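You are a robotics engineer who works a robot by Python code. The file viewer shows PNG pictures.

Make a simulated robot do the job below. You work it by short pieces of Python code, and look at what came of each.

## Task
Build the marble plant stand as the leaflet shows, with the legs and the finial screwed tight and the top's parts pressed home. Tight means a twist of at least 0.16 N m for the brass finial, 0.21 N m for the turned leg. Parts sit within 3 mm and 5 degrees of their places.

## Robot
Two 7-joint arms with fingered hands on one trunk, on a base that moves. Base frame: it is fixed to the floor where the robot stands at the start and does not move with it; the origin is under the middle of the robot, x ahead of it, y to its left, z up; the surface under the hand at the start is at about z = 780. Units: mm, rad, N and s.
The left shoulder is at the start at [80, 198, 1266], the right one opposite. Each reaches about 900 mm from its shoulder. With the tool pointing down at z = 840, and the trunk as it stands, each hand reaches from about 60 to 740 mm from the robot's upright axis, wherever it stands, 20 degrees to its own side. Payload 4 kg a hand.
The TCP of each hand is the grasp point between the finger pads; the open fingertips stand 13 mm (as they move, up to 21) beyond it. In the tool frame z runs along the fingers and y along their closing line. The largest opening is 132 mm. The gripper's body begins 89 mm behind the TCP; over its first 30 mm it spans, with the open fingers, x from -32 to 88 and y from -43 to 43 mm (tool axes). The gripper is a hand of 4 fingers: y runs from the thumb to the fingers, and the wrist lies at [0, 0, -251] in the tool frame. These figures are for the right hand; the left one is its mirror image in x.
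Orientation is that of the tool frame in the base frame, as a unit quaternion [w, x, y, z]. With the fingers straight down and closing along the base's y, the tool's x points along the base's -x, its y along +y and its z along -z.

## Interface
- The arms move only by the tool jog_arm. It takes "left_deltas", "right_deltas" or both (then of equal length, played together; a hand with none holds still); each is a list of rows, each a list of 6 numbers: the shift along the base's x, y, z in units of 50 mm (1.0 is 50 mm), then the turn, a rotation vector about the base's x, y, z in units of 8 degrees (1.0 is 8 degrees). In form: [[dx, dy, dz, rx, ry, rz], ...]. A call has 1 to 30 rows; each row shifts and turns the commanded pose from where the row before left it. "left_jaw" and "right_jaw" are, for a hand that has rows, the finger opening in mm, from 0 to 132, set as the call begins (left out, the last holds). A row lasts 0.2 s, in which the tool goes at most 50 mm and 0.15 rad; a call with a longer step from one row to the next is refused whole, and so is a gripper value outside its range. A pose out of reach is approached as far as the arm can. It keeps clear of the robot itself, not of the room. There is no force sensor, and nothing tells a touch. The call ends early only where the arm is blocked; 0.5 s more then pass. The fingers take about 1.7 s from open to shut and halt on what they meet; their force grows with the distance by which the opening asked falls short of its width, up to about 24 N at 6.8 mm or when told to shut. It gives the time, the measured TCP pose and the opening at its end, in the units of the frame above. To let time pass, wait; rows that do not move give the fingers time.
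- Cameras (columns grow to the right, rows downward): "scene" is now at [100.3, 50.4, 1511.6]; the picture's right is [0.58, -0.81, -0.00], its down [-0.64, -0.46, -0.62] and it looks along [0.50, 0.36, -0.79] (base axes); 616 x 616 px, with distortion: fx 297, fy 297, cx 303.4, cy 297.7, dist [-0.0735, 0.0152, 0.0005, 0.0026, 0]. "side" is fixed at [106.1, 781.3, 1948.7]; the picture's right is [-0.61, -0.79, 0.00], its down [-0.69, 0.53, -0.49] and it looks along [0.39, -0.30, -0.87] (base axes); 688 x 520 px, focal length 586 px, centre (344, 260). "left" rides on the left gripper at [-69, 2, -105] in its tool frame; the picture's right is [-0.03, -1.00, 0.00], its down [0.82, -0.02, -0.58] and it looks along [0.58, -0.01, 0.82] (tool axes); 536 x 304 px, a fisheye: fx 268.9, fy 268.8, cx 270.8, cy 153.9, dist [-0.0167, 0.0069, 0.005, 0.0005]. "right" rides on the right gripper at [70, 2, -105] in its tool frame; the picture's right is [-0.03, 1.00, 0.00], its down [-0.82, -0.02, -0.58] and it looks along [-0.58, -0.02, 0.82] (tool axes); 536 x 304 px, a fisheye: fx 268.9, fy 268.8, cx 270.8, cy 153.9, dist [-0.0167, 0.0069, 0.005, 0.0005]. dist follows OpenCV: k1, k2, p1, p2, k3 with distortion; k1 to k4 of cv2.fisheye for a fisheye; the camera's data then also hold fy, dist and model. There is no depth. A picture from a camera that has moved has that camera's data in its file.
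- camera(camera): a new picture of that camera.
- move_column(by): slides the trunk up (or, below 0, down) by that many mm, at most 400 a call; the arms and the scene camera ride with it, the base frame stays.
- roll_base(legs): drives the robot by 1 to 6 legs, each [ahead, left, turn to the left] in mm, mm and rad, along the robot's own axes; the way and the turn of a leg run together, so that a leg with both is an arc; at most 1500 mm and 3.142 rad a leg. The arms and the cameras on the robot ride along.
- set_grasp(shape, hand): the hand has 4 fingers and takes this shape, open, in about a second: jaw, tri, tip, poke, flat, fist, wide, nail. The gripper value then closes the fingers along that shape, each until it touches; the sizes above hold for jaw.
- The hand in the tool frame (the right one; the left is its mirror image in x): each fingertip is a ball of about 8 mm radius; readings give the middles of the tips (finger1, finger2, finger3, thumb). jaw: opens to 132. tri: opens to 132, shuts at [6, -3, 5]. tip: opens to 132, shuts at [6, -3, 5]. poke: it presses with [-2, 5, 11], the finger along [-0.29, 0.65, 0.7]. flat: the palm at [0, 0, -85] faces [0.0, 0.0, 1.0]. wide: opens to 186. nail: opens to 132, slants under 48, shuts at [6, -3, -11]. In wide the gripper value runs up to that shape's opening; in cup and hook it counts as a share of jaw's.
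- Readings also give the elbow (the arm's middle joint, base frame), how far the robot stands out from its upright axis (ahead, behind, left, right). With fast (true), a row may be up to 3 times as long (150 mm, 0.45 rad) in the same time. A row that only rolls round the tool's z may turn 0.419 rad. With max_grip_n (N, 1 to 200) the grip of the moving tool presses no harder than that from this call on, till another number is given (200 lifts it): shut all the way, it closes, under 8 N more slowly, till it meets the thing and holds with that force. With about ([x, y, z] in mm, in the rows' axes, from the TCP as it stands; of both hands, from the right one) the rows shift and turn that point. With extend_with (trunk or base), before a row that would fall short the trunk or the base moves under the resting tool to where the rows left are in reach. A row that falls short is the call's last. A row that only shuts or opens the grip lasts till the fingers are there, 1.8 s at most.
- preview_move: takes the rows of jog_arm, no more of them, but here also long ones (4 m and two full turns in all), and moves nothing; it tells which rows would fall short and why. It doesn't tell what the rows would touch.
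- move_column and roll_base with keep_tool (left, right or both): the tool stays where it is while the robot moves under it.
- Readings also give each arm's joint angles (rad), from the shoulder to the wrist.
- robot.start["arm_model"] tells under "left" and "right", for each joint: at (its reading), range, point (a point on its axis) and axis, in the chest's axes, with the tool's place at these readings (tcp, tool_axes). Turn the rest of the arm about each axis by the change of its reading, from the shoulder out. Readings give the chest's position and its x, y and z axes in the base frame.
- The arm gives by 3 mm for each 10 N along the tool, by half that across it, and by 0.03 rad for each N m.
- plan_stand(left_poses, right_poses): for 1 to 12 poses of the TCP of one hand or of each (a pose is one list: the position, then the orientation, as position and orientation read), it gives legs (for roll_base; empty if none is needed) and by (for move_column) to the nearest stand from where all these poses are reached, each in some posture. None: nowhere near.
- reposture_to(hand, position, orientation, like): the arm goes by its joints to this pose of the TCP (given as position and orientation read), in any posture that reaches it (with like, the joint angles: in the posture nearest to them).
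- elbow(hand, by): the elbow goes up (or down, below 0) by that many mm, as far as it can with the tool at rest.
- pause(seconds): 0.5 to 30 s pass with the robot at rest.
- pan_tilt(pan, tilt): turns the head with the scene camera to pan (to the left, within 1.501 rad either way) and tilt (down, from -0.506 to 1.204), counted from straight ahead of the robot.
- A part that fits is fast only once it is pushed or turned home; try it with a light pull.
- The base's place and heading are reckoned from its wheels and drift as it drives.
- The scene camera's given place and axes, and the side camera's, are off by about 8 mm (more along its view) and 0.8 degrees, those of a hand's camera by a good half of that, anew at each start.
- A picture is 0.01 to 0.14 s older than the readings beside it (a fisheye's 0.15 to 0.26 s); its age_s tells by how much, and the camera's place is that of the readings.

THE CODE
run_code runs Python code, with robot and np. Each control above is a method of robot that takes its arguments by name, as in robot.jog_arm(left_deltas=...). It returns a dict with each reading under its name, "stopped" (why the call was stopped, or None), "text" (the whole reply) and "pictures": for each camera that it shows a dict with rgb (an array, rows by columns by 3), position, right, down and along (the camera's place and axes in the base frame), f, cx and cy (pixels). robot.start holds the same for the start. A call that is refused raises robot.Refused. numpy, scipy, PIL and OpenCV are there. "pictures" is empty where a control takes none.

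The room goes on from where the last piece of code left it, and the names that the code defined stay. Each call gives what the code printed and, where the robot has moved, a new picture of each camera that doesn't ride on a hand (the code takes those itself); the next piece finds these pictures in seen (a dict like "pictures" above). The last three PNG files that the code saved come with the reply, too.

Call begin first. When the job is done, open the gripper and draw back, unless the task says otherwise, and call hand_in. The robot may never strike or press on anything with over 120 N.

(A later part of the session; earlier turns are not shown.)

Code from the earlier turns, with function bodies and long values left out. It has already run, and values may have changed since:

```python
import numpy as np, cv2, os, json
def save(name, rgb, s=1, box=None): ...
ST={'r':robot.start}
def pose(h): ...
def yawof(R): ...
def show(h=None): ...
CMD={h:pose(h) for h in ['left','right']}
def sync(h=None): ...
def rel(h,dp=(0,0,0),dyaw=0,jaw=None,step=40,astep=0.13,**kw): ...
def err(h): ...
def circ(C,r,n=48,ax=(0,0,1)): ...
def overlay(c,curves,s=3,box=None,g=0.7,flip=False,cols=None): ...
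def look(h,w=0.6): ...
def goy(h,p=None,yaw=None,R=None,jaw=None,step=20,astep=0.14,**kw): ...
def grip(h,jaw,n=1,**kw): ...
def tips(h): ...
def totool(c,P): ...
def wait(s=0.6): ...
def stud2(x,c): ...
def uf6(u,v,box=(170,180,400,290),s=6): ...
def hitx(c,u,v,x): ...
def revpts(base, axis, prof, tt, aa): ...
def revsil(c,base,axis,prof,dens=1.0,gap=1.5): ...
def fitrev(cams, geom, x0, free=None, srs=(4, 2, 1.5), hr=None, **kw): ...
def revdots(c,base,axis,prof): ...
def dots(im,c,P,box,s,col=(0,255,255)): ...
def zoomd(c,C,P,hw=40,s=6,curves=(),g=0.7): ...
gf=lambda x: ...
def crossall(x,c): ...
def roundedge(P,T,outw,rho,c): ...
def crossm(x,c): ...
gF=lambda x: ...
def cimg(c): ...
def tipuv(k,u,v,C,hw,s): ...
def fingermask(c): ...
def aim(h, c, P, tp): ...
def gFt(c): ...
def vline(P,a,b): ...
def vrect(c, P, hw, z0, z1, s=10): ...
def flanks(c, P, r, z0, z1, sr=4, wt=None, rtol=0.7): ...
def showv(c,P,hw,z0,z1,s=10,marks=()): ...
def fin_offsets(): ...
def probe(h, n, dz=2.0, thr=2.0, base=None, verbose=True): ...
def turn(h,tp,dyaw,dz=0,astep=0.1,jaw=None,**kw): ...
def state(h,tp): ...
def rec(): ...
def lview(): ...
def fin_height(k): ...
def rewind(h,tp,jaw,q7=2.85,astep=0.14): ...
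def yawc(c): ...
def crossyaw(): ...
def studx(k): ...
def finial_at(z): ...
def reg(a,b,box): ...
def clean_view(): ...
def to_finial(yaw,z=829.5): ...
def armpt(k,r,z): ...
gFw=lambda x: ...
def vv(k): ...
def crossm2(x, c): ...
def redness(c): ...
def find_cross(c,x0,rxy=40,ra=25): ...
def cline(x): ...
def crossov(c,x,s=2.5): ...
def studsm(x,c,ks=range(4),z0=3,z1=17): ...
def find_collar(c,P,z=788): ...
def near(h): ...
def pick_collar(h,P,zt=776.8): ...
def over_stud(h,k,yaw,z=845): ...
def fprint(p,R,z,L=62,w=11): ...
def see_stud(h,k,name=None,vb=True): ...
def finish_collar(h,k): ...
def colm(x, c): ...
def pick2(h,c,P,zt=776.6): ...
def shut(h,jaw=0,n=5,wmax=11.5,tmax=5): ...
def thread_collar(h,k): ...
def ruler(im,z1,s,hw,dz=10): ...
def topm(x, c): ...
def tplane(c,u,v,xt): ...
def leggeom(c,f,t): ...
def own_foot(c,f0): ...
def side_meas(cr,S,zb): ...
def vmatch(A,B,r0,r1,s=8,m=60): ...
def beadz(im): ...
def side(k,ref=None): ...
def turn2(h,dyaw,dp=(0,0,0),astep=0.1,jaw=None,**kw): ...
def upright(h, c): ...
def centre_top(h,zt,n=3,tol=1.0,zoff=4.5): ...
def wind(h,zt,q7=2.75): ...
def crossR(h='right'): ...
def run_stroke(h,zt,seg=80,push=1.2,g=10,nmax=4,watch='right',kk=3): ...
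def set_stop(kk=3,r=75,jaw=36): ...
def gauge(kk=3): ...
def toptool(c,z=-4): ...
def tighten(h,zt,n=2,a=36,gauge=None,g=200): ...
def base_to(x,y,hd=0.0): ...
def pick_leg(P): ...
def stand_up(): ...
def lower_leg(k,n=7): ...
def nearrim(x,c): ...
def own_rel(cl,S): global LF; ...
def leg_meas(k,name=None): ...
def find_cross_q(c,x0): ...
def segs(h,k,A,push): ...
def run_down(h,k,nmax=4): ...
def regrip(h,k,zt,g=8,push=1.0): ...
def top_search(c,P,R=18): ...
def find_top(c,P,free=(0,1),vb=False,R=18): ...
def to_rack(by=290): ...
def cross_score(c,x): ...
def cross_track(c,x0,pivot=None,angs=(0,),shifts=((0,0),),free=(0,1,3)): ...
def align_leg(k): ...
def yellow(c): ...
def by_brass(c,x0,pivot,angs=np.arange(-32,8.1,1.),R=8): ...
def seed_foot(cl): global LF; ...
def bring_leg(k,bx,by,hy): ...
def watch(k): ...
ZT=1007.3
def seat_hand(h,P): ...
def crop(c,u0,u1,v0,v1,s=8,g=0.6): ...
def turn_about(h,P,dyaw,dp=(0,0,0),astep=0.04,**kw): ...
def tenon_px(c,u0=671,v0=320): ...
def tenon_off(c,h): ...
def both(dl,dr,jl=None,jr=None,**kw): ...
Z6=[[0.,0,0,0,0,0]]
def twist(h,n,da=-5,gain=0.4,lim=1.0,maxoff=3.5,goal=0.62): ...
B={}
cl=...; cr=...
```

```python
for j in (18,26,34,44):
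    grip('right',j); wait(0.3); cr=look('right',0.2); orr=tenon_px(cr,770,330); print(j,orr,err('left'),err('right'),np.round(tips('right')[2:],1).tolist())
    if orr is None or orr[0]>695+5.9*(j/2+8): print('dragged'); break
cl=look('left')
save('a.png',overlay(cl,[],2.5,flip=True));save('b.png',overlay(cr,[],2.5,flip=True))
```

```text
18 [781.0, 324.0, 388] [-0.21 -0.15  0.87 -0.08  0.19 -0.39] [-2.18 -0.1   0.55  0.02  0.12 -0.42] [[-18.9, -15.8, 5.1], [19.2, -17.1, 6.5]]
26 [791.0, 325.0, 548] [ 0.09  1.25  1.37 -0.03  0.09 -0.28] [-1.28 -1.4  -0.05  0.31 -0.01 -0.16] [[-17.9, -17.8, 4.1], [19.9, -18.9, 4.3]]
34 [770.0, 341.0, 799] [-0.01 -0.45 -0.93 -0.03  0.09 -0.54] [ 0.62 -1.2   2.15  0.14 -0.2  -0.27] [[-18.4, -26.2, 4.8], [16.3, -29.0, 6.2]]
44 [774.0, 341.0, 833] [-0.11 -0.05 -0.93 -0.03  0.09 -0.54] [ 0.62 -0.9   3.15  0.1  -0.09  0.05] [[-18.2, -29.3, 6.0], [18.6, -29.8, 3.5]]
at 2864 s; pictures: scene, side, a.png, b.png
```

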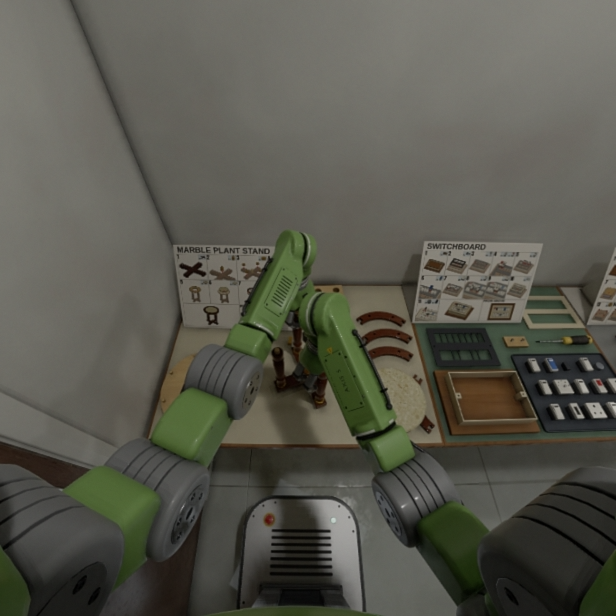

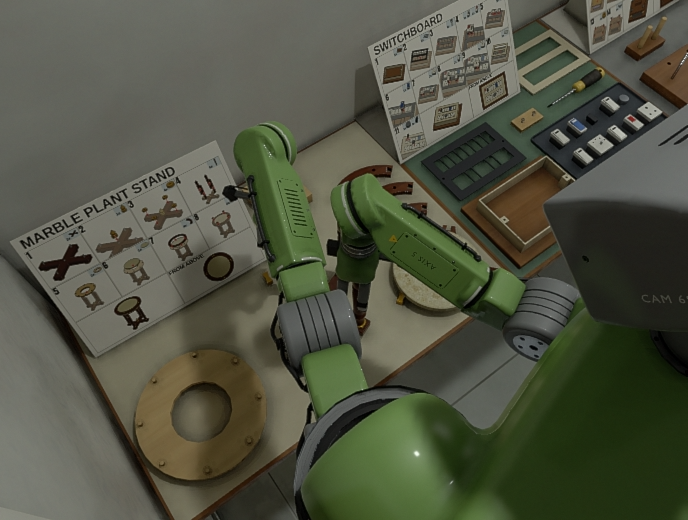

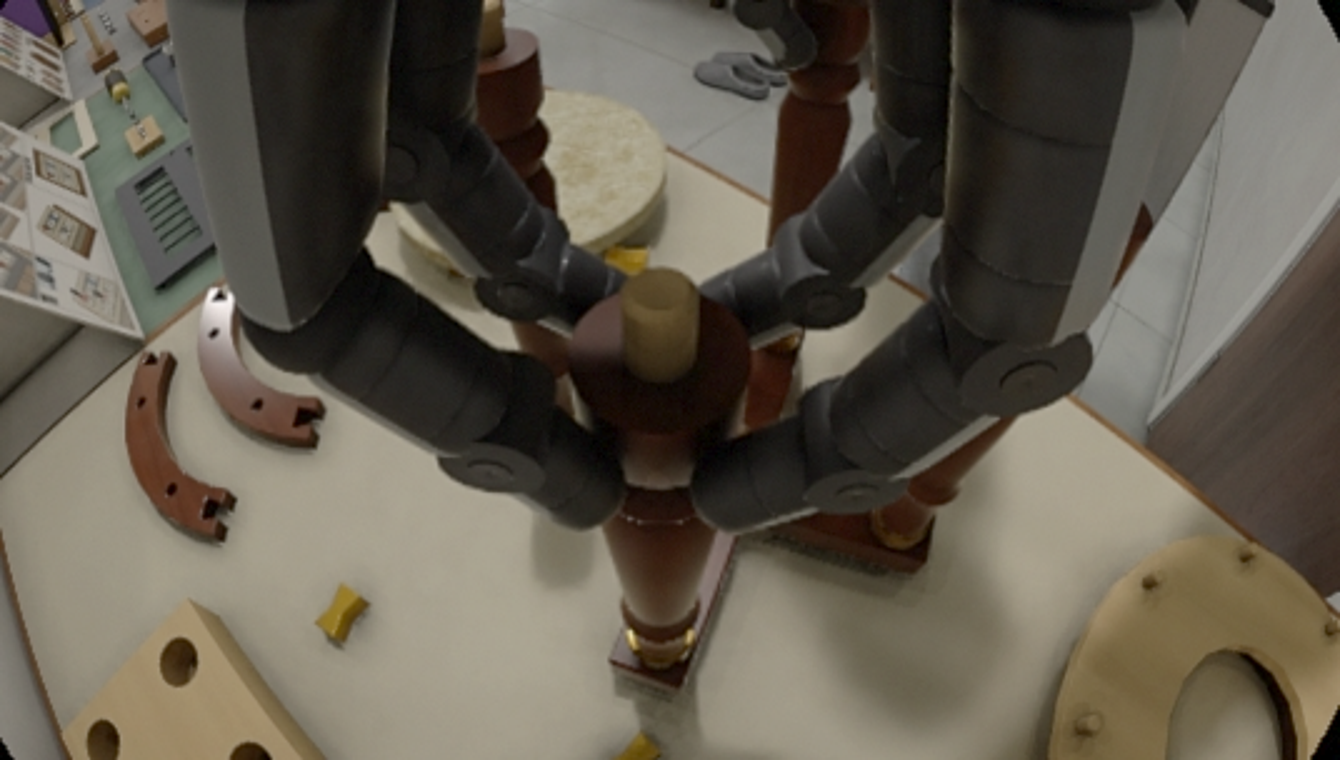

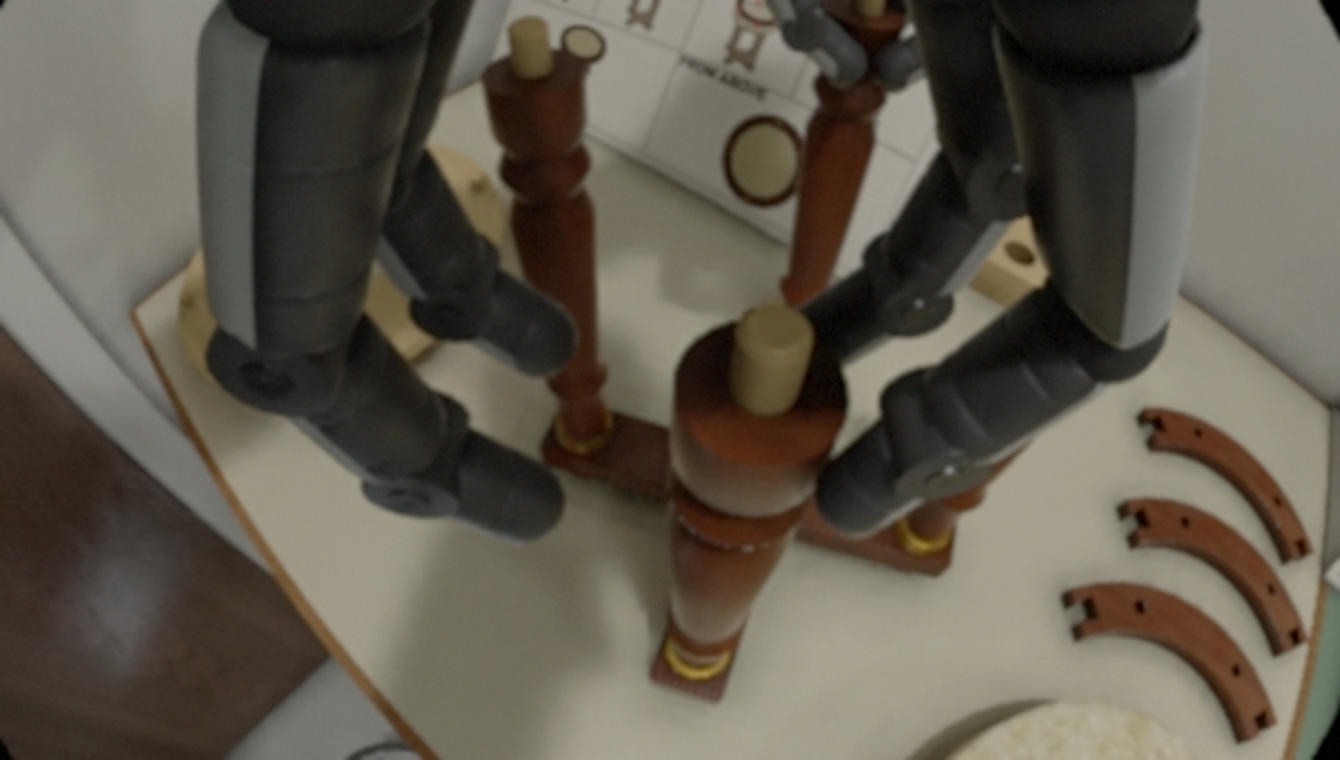

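```python
for j in (20,32,44):
    grip('left',j); wait(0.3)
for h,yw in (('right',24),('left',131)):
    c=look(h); P=find_top(c,[*c['kp'][:2],ZT]); d=P-c['kp']; print(h,d)
    rel(h,[d[0],d[1],0],step=3)
    turn2(h,yw-yawof(CMD[h][1]),astep=0.1)
    c,P=centre_top(h,ZT,zoff=5); print(P,totool(c,P))
    if h=='right': save('b.png',overlay(c,[circ(P,15)],2.5,flip=True))
h='left'; b=[]
for i in range(3): turn2(h,-4,astep=0.03); wait(0.5); b.append(err(h)[5])
B[h]=np.mean(b); print(h,'free lag',np.round(b,2))
c,P=centre_top(h,ZT,zoff=5); print(totool(c,P)); save('a.png',overlay(c,[circ(P,15)],2.5,flip=True)); show()
```

```text
right [  7.66 -11.64   4.18]
[ 477.37  471.58 1007.3 ] [ 0.07  0.09 -6.22]
left [ 1.19 -2.6   5.63]
[ 640.07  536.04 1007.3 ] [ 0.06  0.38 -5.43]
left free lag [-0.13 -0.39 -0.08]
[-0.35 -0.4  -5.93]
left [ 639.6  535.6 1000.8] yaw 118.9 z [-0.001, 0.003, -1.0] w 44.4 jaw q [-0.35, 0.48, 0.58, 0.7, 2.37, 2.18, 0.08]
right [ 478.4  471.6 1000.8] yaw 24.0 z [0.002, -0.002, -1.0] w 42.0 jaw q [-0.39, -0.34, 1.09, 1.19, 2.13, 2.52, 0.54]
base [44.5, 522.4, -0.001] chest [43.5, 524.6, 1433.1] t 2885.9 out [669.0, 275.0, 284.0, 293.0]
at 2886 s; pictures: scene, side, b.png, a.png
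```

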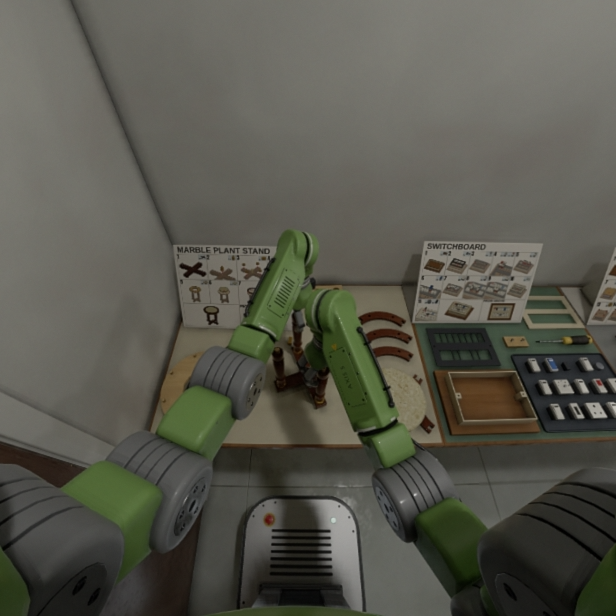

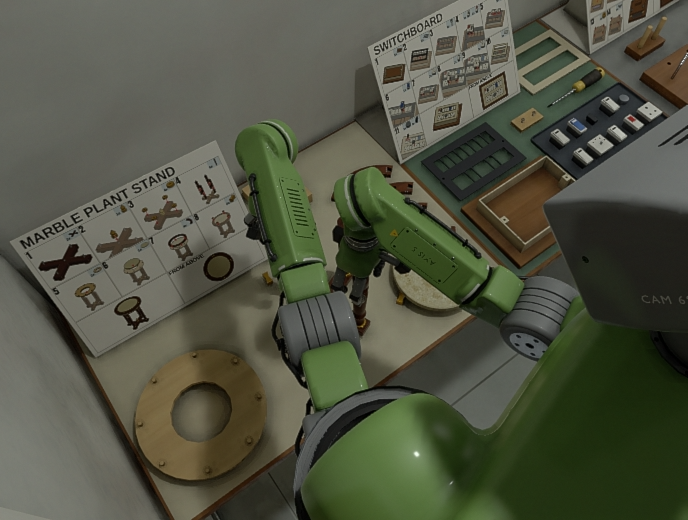

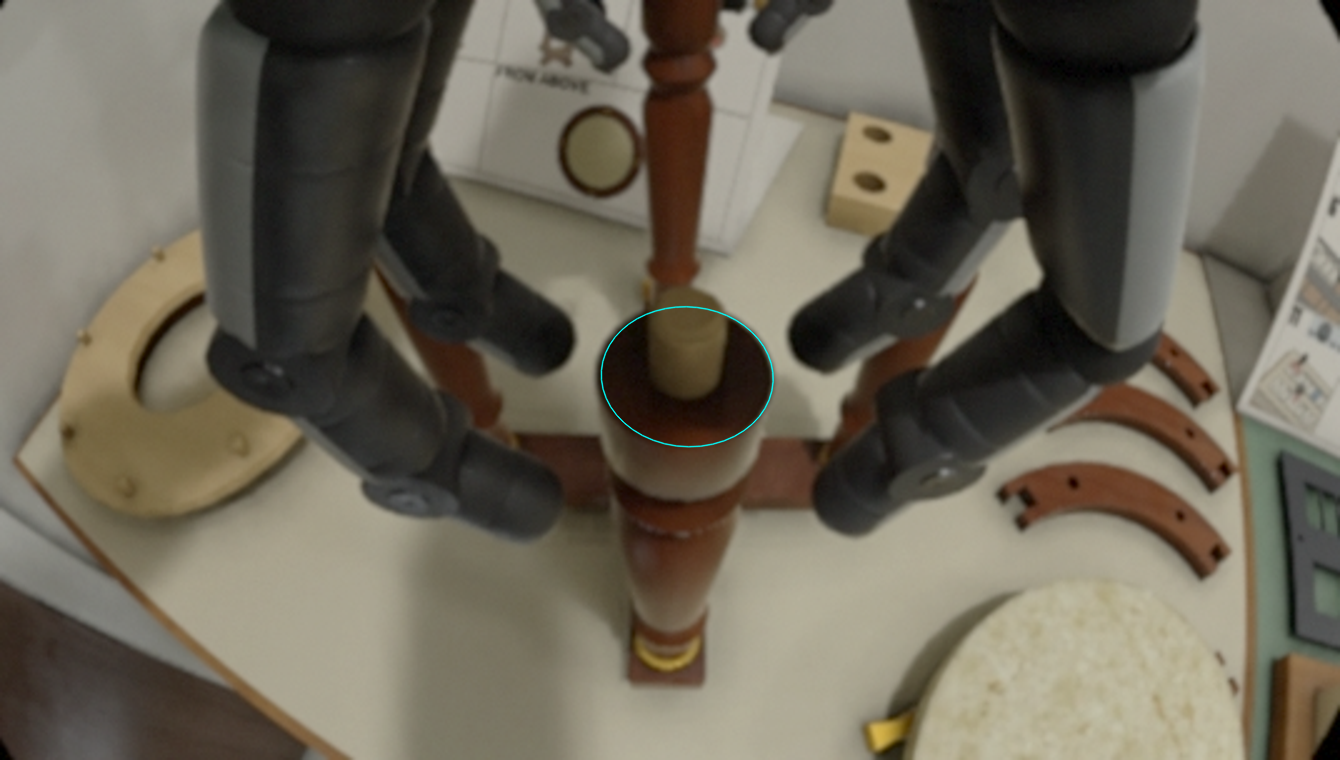

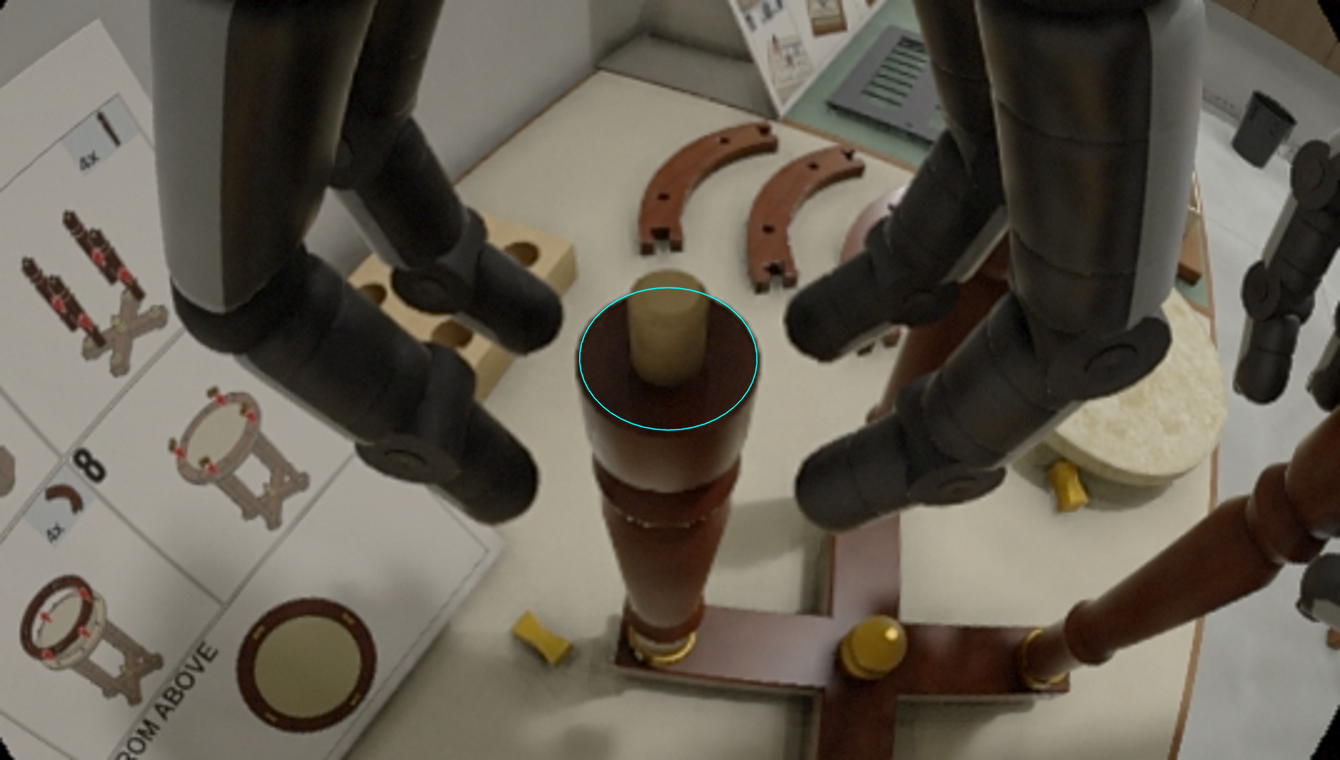

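```python
both(Z6,Z6,0,0,max_grip_n=11); wait(1.5); grip('left',0,max_grip_n=20); wait(1.0)
cl=look('left'); cr=look('right',0); print(ST['r']['left_width'],ST['r']['right_width'],tenon_off(cl,'left'),tenon_off(cr,'right'),err('left'),err('right'))
turn2('right',-2,astep=0.02)
for i in range(8):
    turn2('left',-4,astep=0.03); cl=look('left'); cr=look('right',0.0)
    ol,orr=tenon_off(cl,'left'),tenon_off(cr,'right')
    print('N m left %.2f right %.2f'%tuple(np.radians(err(h)[5]-B[h])/0.03 for h in('left','right')),ol,orr,err('left')[:3],err('right')[:3])
    if ol is None or orr is None or max(abs(ol),abs(orr))>3.2: break
save('a.png',overlay(cl,[],2.5,flip=True));save('b.png',overlay(cr,[],2.5,flip=True))
```

```text
7.0 4.9 -0.6779661016949152 0.3389830508474576 [-0.84  1.45 -0.74  0.05 -0.04 -0.08] [ 0.94 -1.8  -0.26 -0.02  0.09  0.12]
N m left -0.03 right 0.08 -0.3389830508474576 1.1864406779661016 [-0.34  0.95 -0.64] [0.34 0.   1.24]
N m left 0.23 right 0.08 0.0 1.0169491525423728 [ 0.76 -0.65 -0.24] [0.24 0.2  1.14]
N m left 0.11 right 0.08 -0.5084745762711864 1.1864406779661016 [ 0.56  1.85 -0.34] [0.04 0.1  1.04]
N m left 0.25 right 0.08 -0.1694915254237288 0.847457627118644 [ 1.06  1.65 -0.44] [0.34 0.2  1.24]
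N m left 0.16 right 0.00 -0.6779661016949152 0.6779661016949152 [ 0.06  0.05 -0.34] [0.34 0.1  1.24]
N m left 0.23 right 0.00 0.1694915254237288 0.6779661016949152 [-0.24 -0.65 -0.04] [0.14 0.3  0.94]
N m left 0.19 right 0.00 0.0 0.5084745762711864 [-0.24 -0.85 -0.34] [-0.66 -1.    1.54]
N m left 0.35 right 0.00 -0.6779661016949152 0.6779661016949152 [-0.04 -0.15 -0.24] [-0.56 -0.8   1.54]
at 2908 s; pictures: scene, side, a.png, b.png
```

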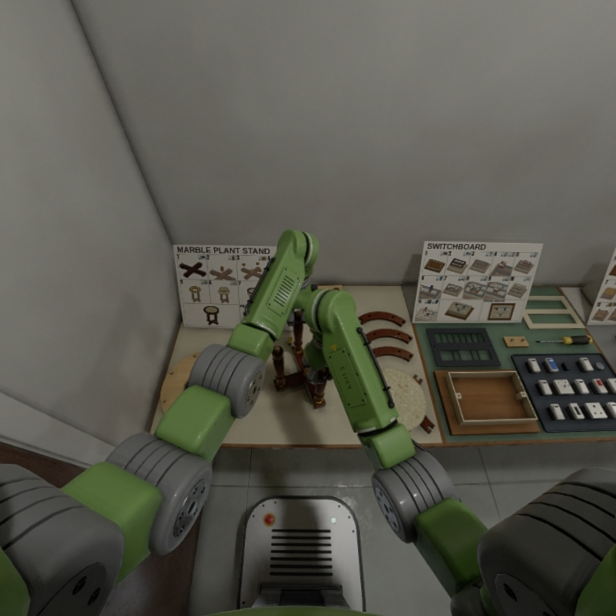

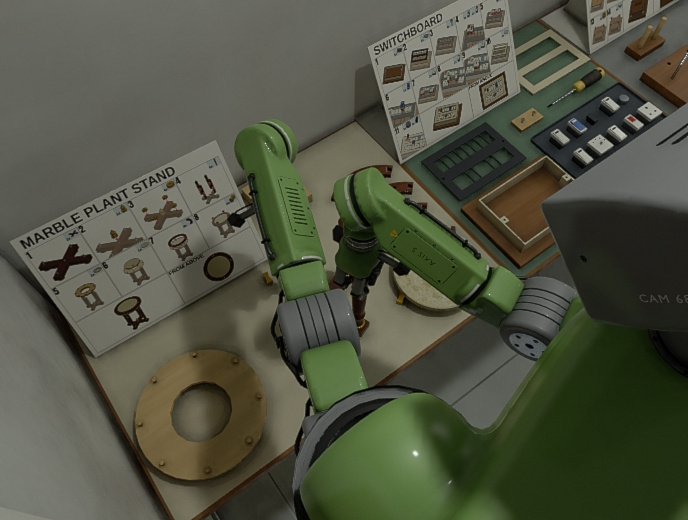

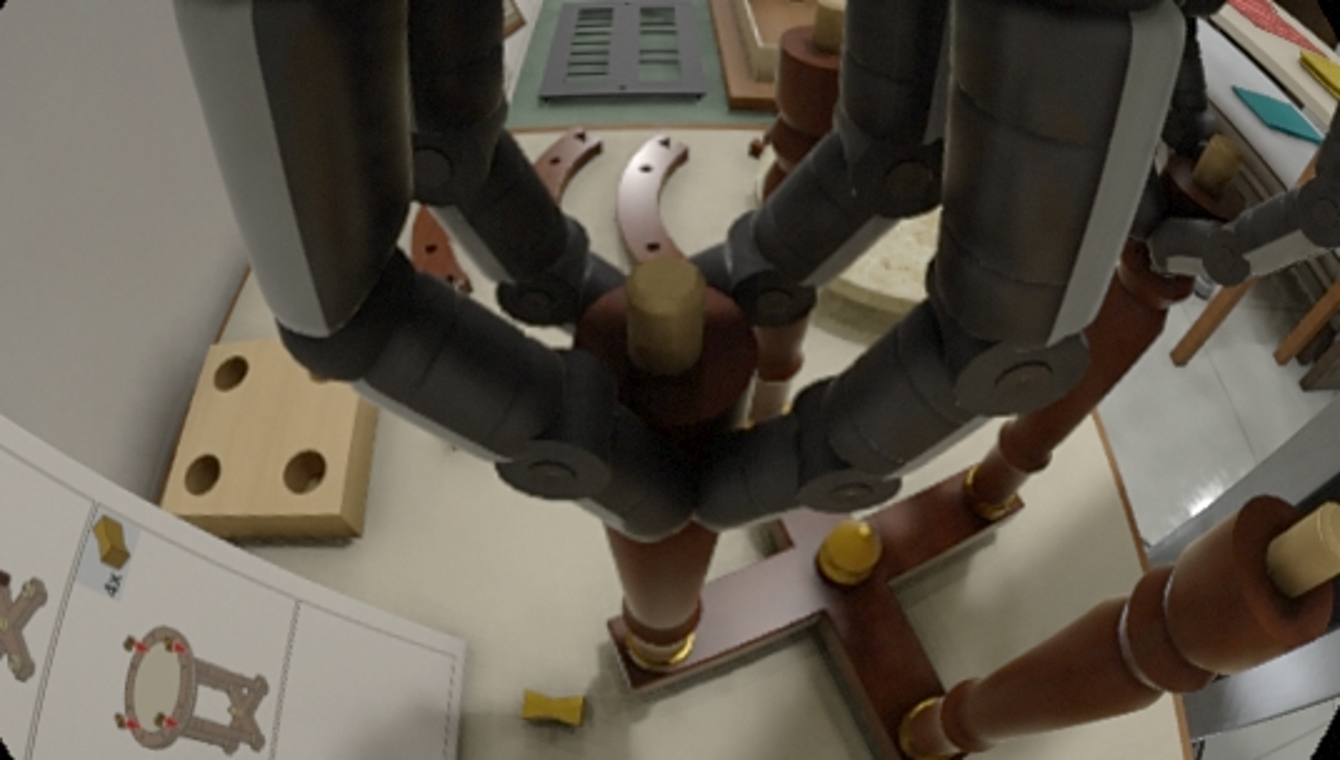

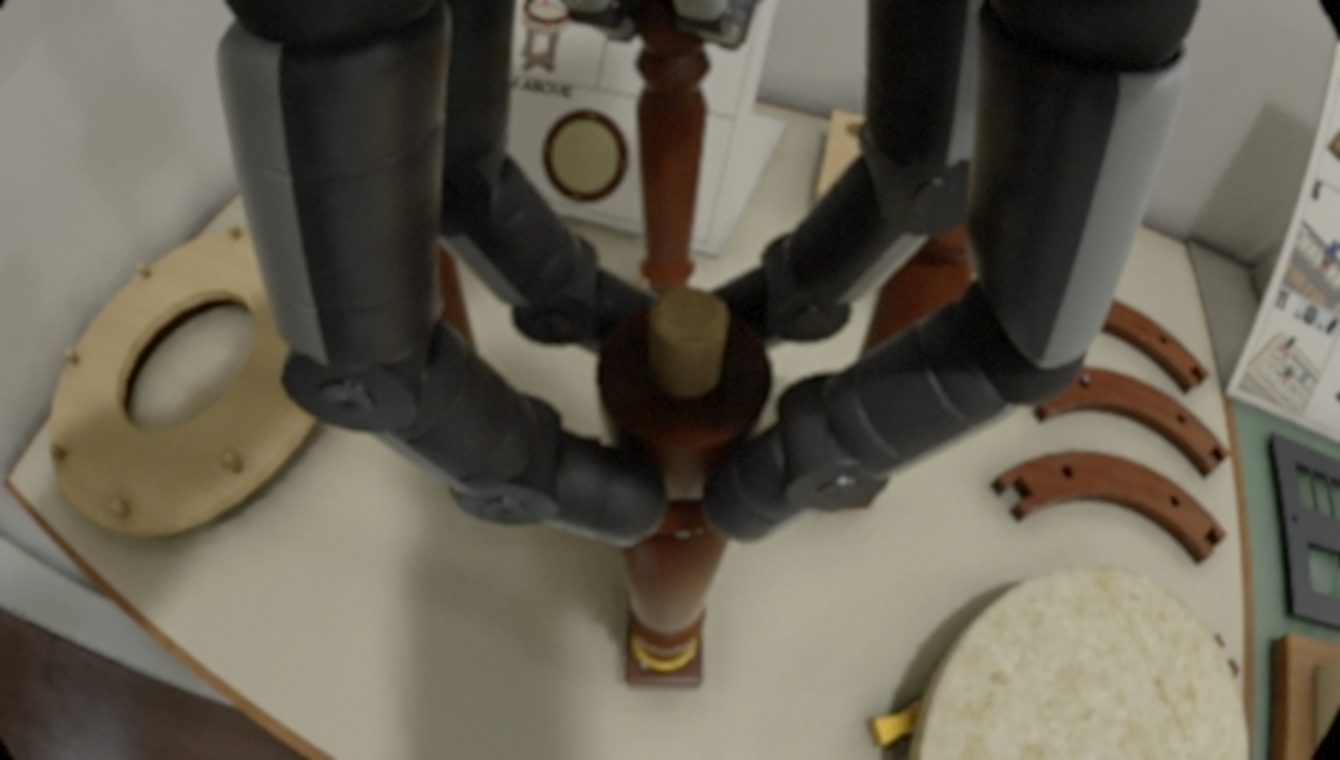

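```python
for i in range(8):
    turn2('left',-4,astep=0.03); cl=look('left'); cr=look('right',0.0)
    ol,orr=tenon_off(cl,'left'),tenon_off(cr,'right')
    print('yaw %.0f'%yawof(pose('left')[1]),'N m left %.2f right %.2f'%tuple(np.radians(err(h)[5]-B[h])/0.03 for h in('left','right')),ol,orr,err('left')[:3],np.round(tips('left'),1).tolist())
    if ol is None or orr is None or max(abs(ol),abs(orr))>3.2: break
save('a.png',overlay(cl,[],2.5,flip=True))
```

```text
yaw 84 N m left 0.42 right 0.00 -1.5254237288135593 0.6779661016949152 [-0.34 -0.45 -0.34] [[-18.5, 10.1, 3.7], [18.0, -1.4, 2.4], [18.2, -9.8, 8.1], [-21.0, -1.3, 1.5]]
yaw 79 N m left 0.28 right 0.00 -1.0169491525423728 0.847457627118644 [-1.44 -0.55 -1.74] [[-18.5, 10.1, 3.7], [18.0, -2.2, 2.1], [18.2, -9.8, 8.1], [-21.0, -1.3, 1.5]]
yaw 75 N m left 0.38 right 0.00 -1.5254237288135593 0.847457627118644 [-1.24 -0.95 -1.64] [[-18.5, 10.1, 3.7], [18.0, -2.2, 2.1], [17.4, -10.1, 7.7], [-21.0, -1.3, 1.5]]
yaw 71 N m left 0.38 right 0.00 -1.694915254237288 1.1864406779661016 [-1.64 -0.15 -1.34] [[-18.5, 10.1, 3.7], [18.0, -2.2, 2.1], [17.4, -10.1, 7.7], [-21.0, -1.3, 1.5]]
yaw 68 N m left 0.50 right 0.00 -1.5254237288135593 1.0169491525423728 [-1.54 -0.25 -1.34] [[-18.5, 10.1, 3.7], [17.7, -3.4, 1.7], [17.4, -10.1, 7.7], [-21.3, -0.2, 1.5]]
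yaw 63 N m left 0.32 right -0.06 -1.694915254237288 1.3559322033898304 [-0.34  0.15 -0.54] [[-18.5, 10.1, 3.7], [17.7, -3.4, 1.7], [18.5, -11.5, 7.2], [-21.6, 1.2, -0.5]]
yaw 59 N m left 0.31 right 0.00 -2.2033898305084745 0.6779661016949152 [-0.14  0.05 -1.34] [[-18.5, 10.1, 3.7], [17.7, -3.4, 1.7], [18.5, -11.5, 7.2], [-21.6, 1.2, -0.5]]
yaw 55 N m left 0.37 right 0.00 -2.0338983050847457 1.0169491525423728 [-1.84 -1.55 -0.64] [[-18.5, 10.1, 3.7], [17.7, -3.4, 1.7], [18.5, -11.5, 7.2], [-21.6, 1.2, -0.5]]
at 2922 s; pictures: scene, side, a.png
```

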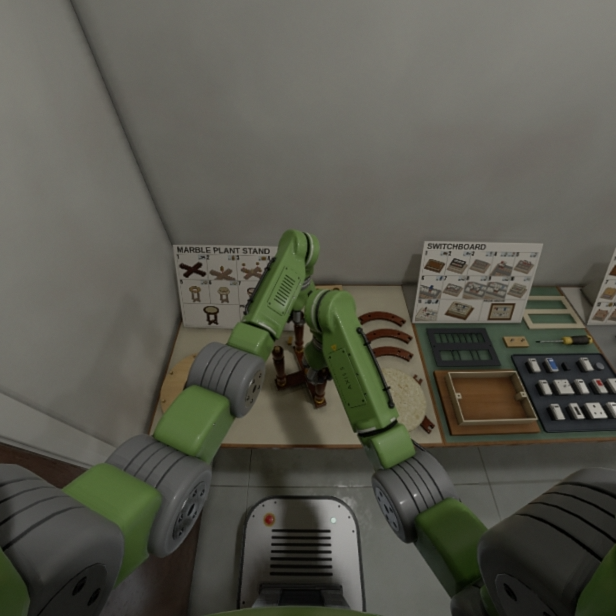

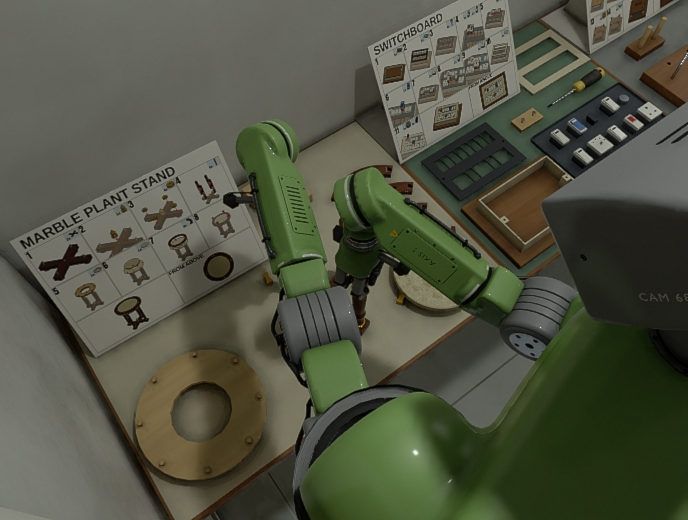

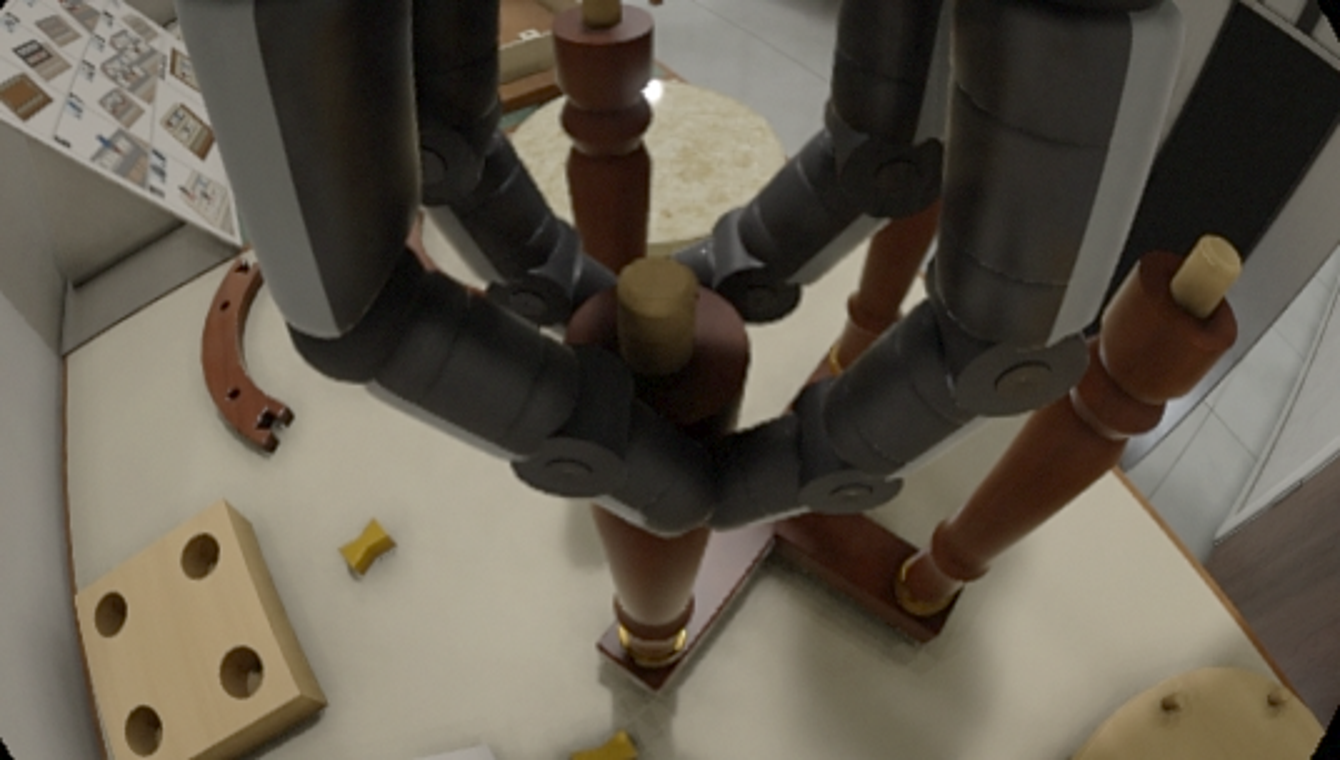

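```python
e0=err('left')[5]
for j in (10,20,32,46):
    grip('left',j); wait(0.3); cl=look('left',0.2); t=tenon_px(cl,650,320); print(j,t,err('left'),err('right')[5])
    if j<40 and (t is None or t[0]<669-5.9*(j/2+5)): print('dragged'); break
else:
    print('spring-back N m',np.radians(e0-err('left')[5])/0.03)
    for j in (14,26,44):
        grip('right',j); wait(0.3); cr=look('right',0.2); print(j,tenon_px(cr,700,330))
save('a.png',overlay(cl,[],2.5,flip=True));save('b.png',overlay(cr,[],2.5,flip=True))
```

```text
10 [663.0, 296.0, 725] [ 1.36 -0.15  0.46 -0.    0.25 -0.23] 0.012667328308107868
20 [658.0, 300.0, 796] [ 0.46  0.65 -0.44 -0.    0.25 -0.23] 0.012667328308107868
32 [659.0, 301.0, 856] [ 0.46  0.65 -0.44 -0.    0.25 -0.23] 0.012667328308107868
46 [658.0, 299.0, 796] [ 0.46  0.65 -0.44 -0.    0.25 -0.23] 0.012667328308107868
spring-back N m 0.38800441605802033
14 [692.0, 329.0, 700]
26 [690.0, 330.0, 741]
44 [689.0, 333.0, 843]
at 2937 s; pictures: scene, side, a.png, b.png
```

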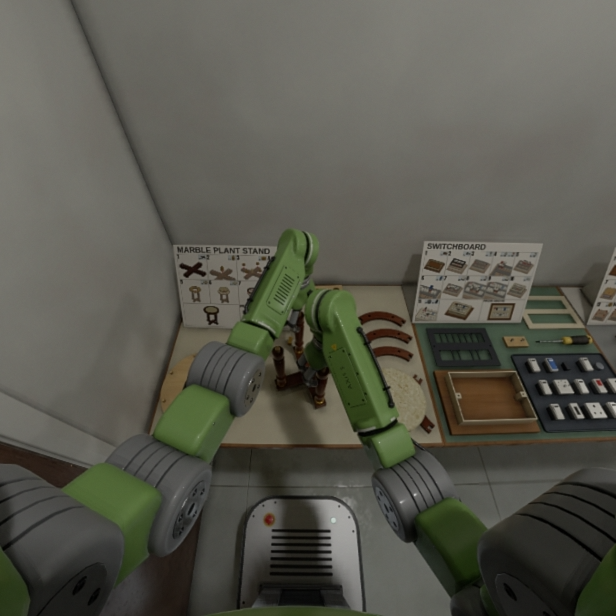

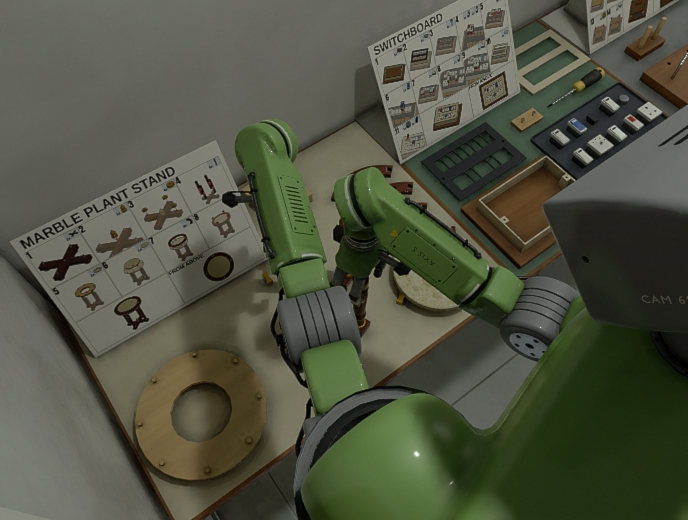

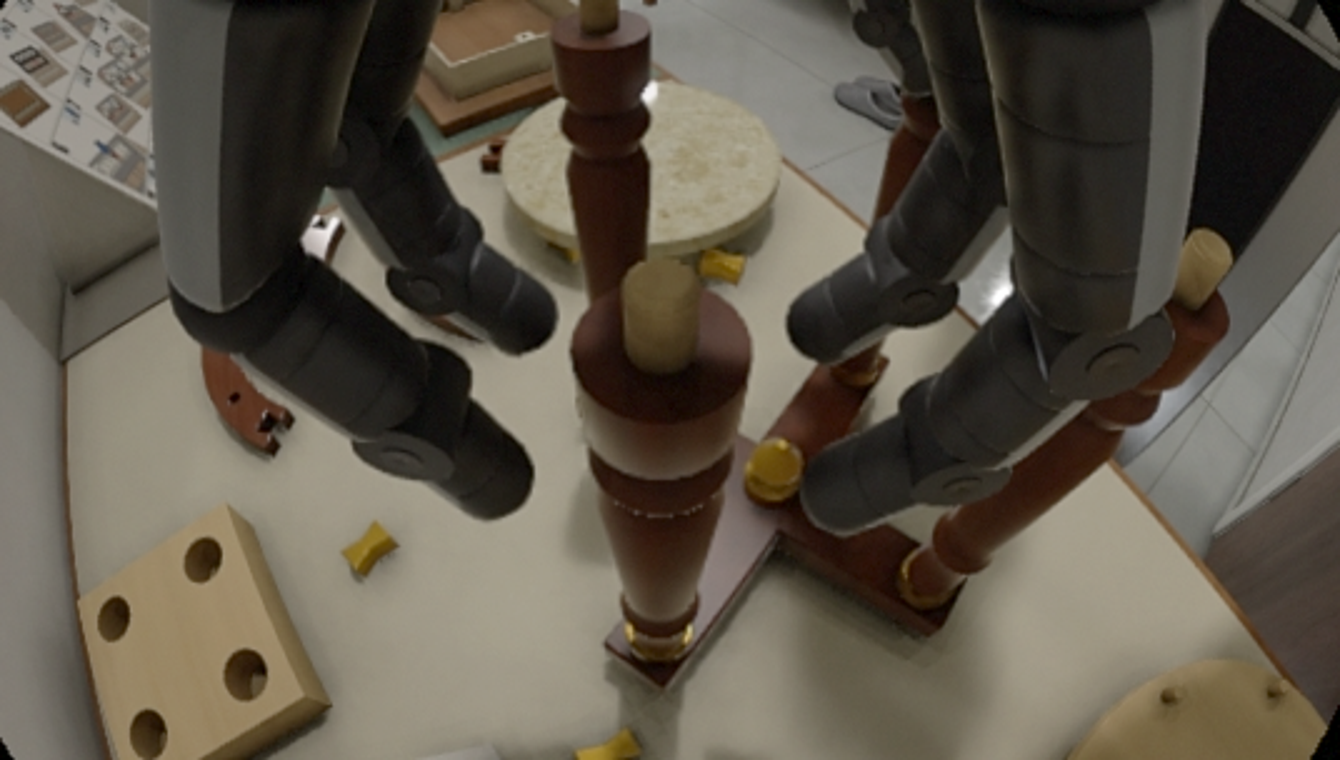

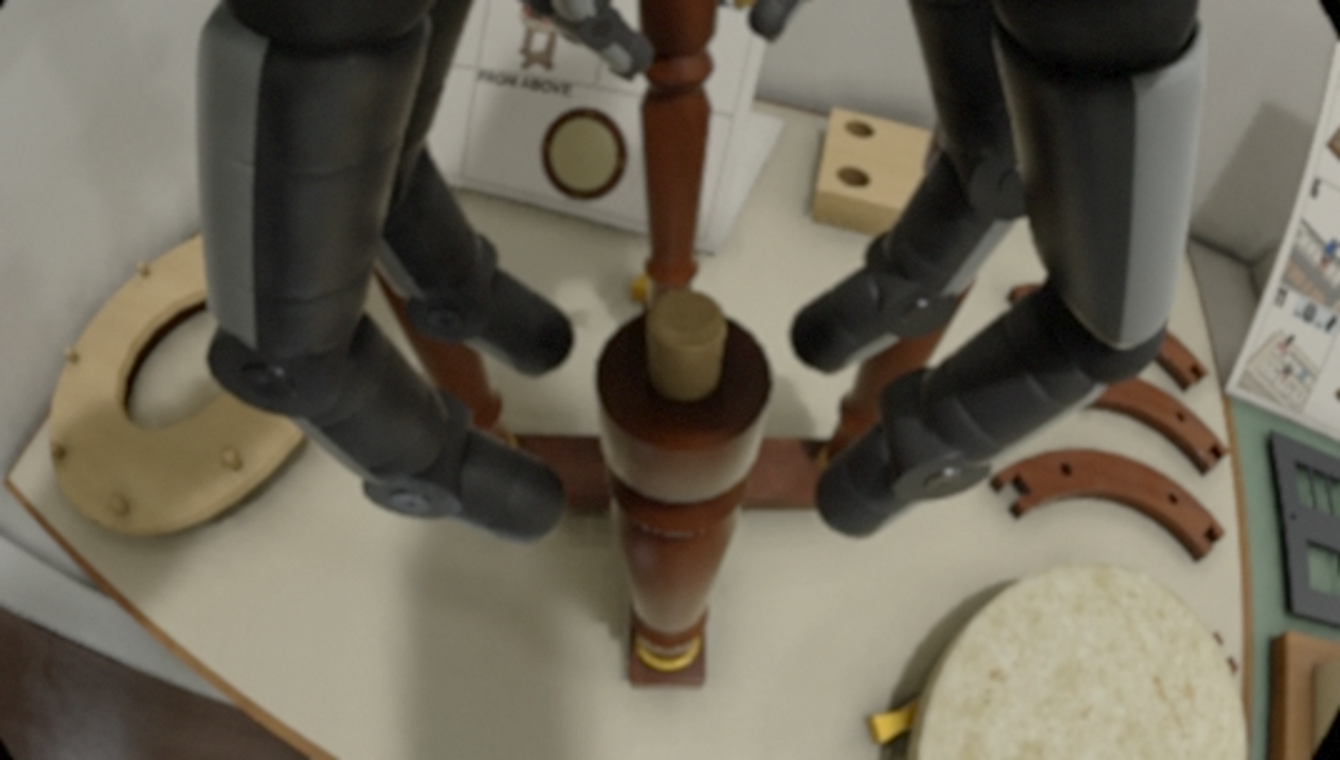

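```python
sync()
for h in ('right','left'):
    rel(h,[0,0,1056-pose(h)[0][2]],step=5)
grip('right',44,max_grip_n=200); grip('left',44,max_grip_n=200)
goy('right',[480,330,1060],40,step=12,astep=0.1)
goy('left',[590,660,1060],60,step=12,astep=0.1); show(); print(ST['r']['left_elbow'])
goy('left',[520,740,1060],0,step=12,astep=0.1); show(); print(ST['r']['left_elbow'])
cl=look('left'); save('a.png',overlay(cl,[circ([527,831,803],130),circ([527,831,803],60)],2.5,flip=True))
```

```text
left [ 591.1  657.2 1060.2] yaw 59.7 z [0.006, -0.003, -1.0] w 43.5 jaw q [-0.13, -0.01, 1.25, 0.66, 2.2, 2.44, -1.33]
right [ 480.5  329.3 1059.7] yaw 40.0 z [0.003, -0.001, -1.0] w 44.0 jaw q [-0.01, -0.61, 1.56, 1.02, 2.09, 2.58, -0.16]
base [44.5, 522.4, -0.001] chest [43.0, 524.1, 1432.5] t 2949.0 out [621.0, 275.0, 275.0, 275.0]
[290.6, 699.2, 1247.7]
left [ 518.   739.2 1059.8] yaw -0.0 z [0.0, 0.0, -1.0] w 43.5 jaw q [0.05, -0.44, 1.62, 0.76, 2.14, 2.52, -2.62]
right [ 480.2  329.  1059.8] yaw 40.0 z [0.002, 0.001, -1.0] w 44.0 jaw q [-0.01, -0.62, 1.62, 0.99, 2.06, 2.62, -0.2]
base [44.5, 522.4, -0.001] chest [42.6, 524.2, 1419.2] t 2951.8 out [572.0, 275.0, 281.0, 275.0]
[220.7, 725.2, 1238.5]
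at 2952 s; pictures: scene, side, a.png
```

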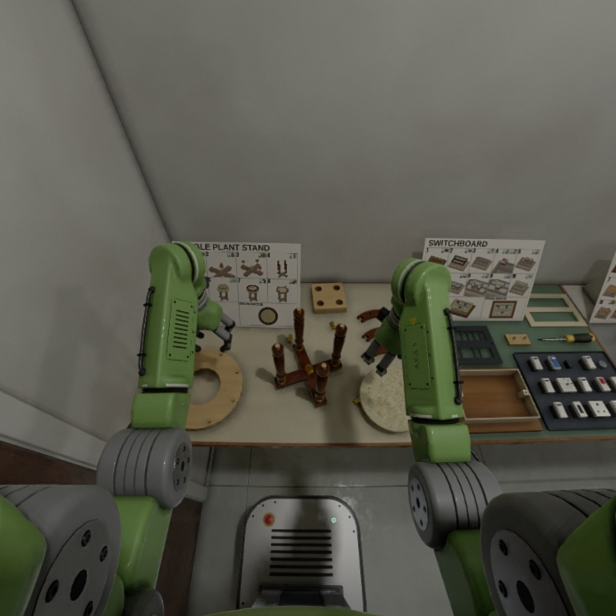

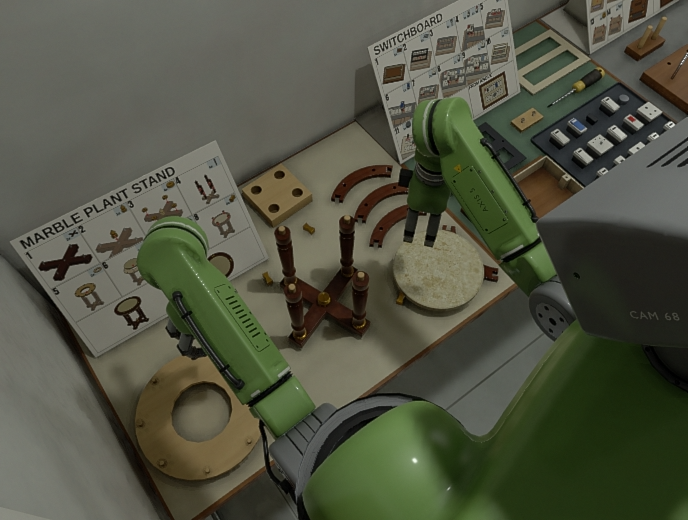

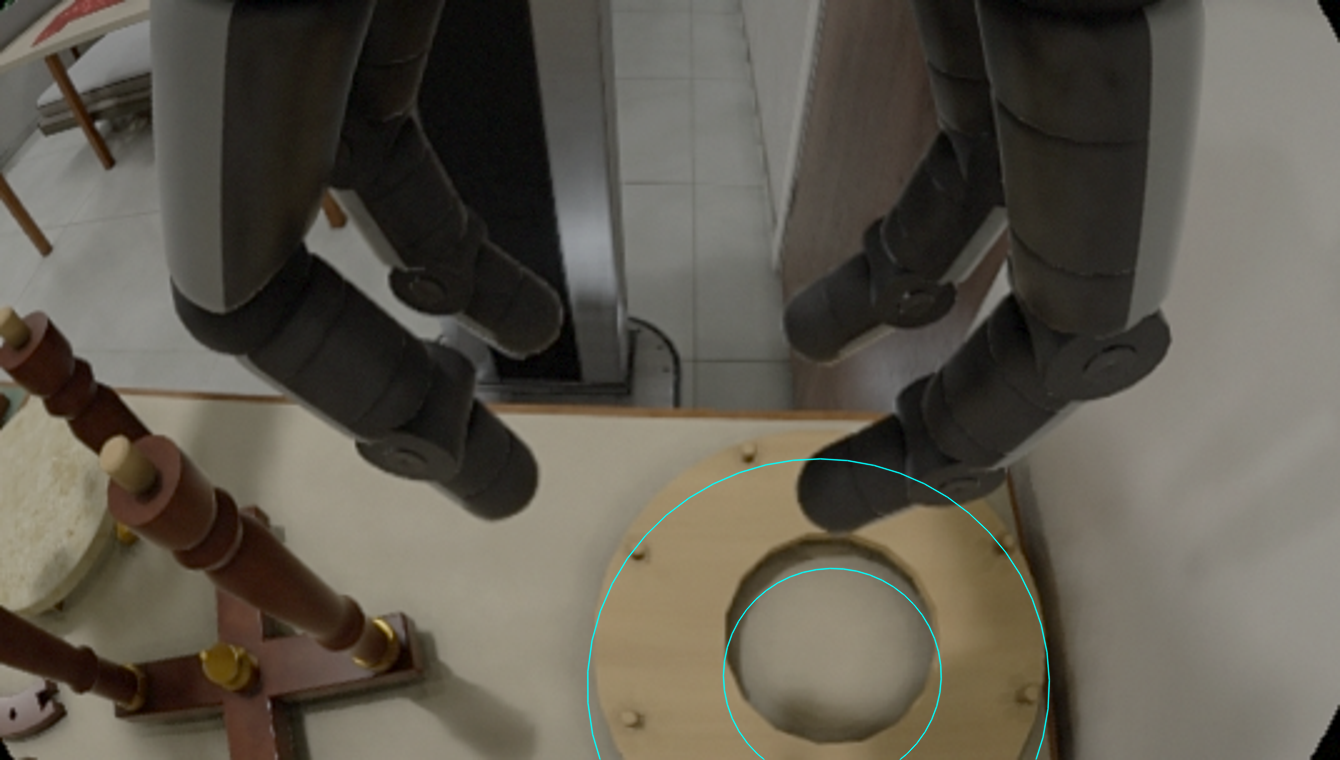

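```python
h='left'
goy(h,[585,825,1000],0,jaw=132,step=15); goy(h,[585,825,960],0,step=10); show(h); print(ST['r']['stands out'])
RC=[look(h)]
save('a.png',overlay(RC[0],[],2.5,flip=True))
goy(h,[500,800,1000],90,step=12,astep=0.12); 
goy(h,[440,825,960],180,step=12,astep=0.12); show(h); print(ST['r']['stands out'])
RC.append(look(h)); save('b.png',overlay(RC[1],[],2.5,flip=True))
```

```text
left [585.  825.6 960.5] yaw 0.2 z [0.002, -0.004, -1.0] w 131.7 jaw q [0.22, -0.0, 1.09, 0.61, 2.43, 2.1, -2.51]
[638.0, 275.0, 384.0, 275.0]
left [438.4 825.6 958.1] yaw -179.8 z [-0.002, 0.006, -1.0] w 131.7 jaw q [0.31, -0.41, 0.84, 1.52, 2.11, 2.55, 0.24]
[503.0, 275.0, 385.0, 275.0]
at 2964 s; pictures: scene, side, a.png, b.png
```

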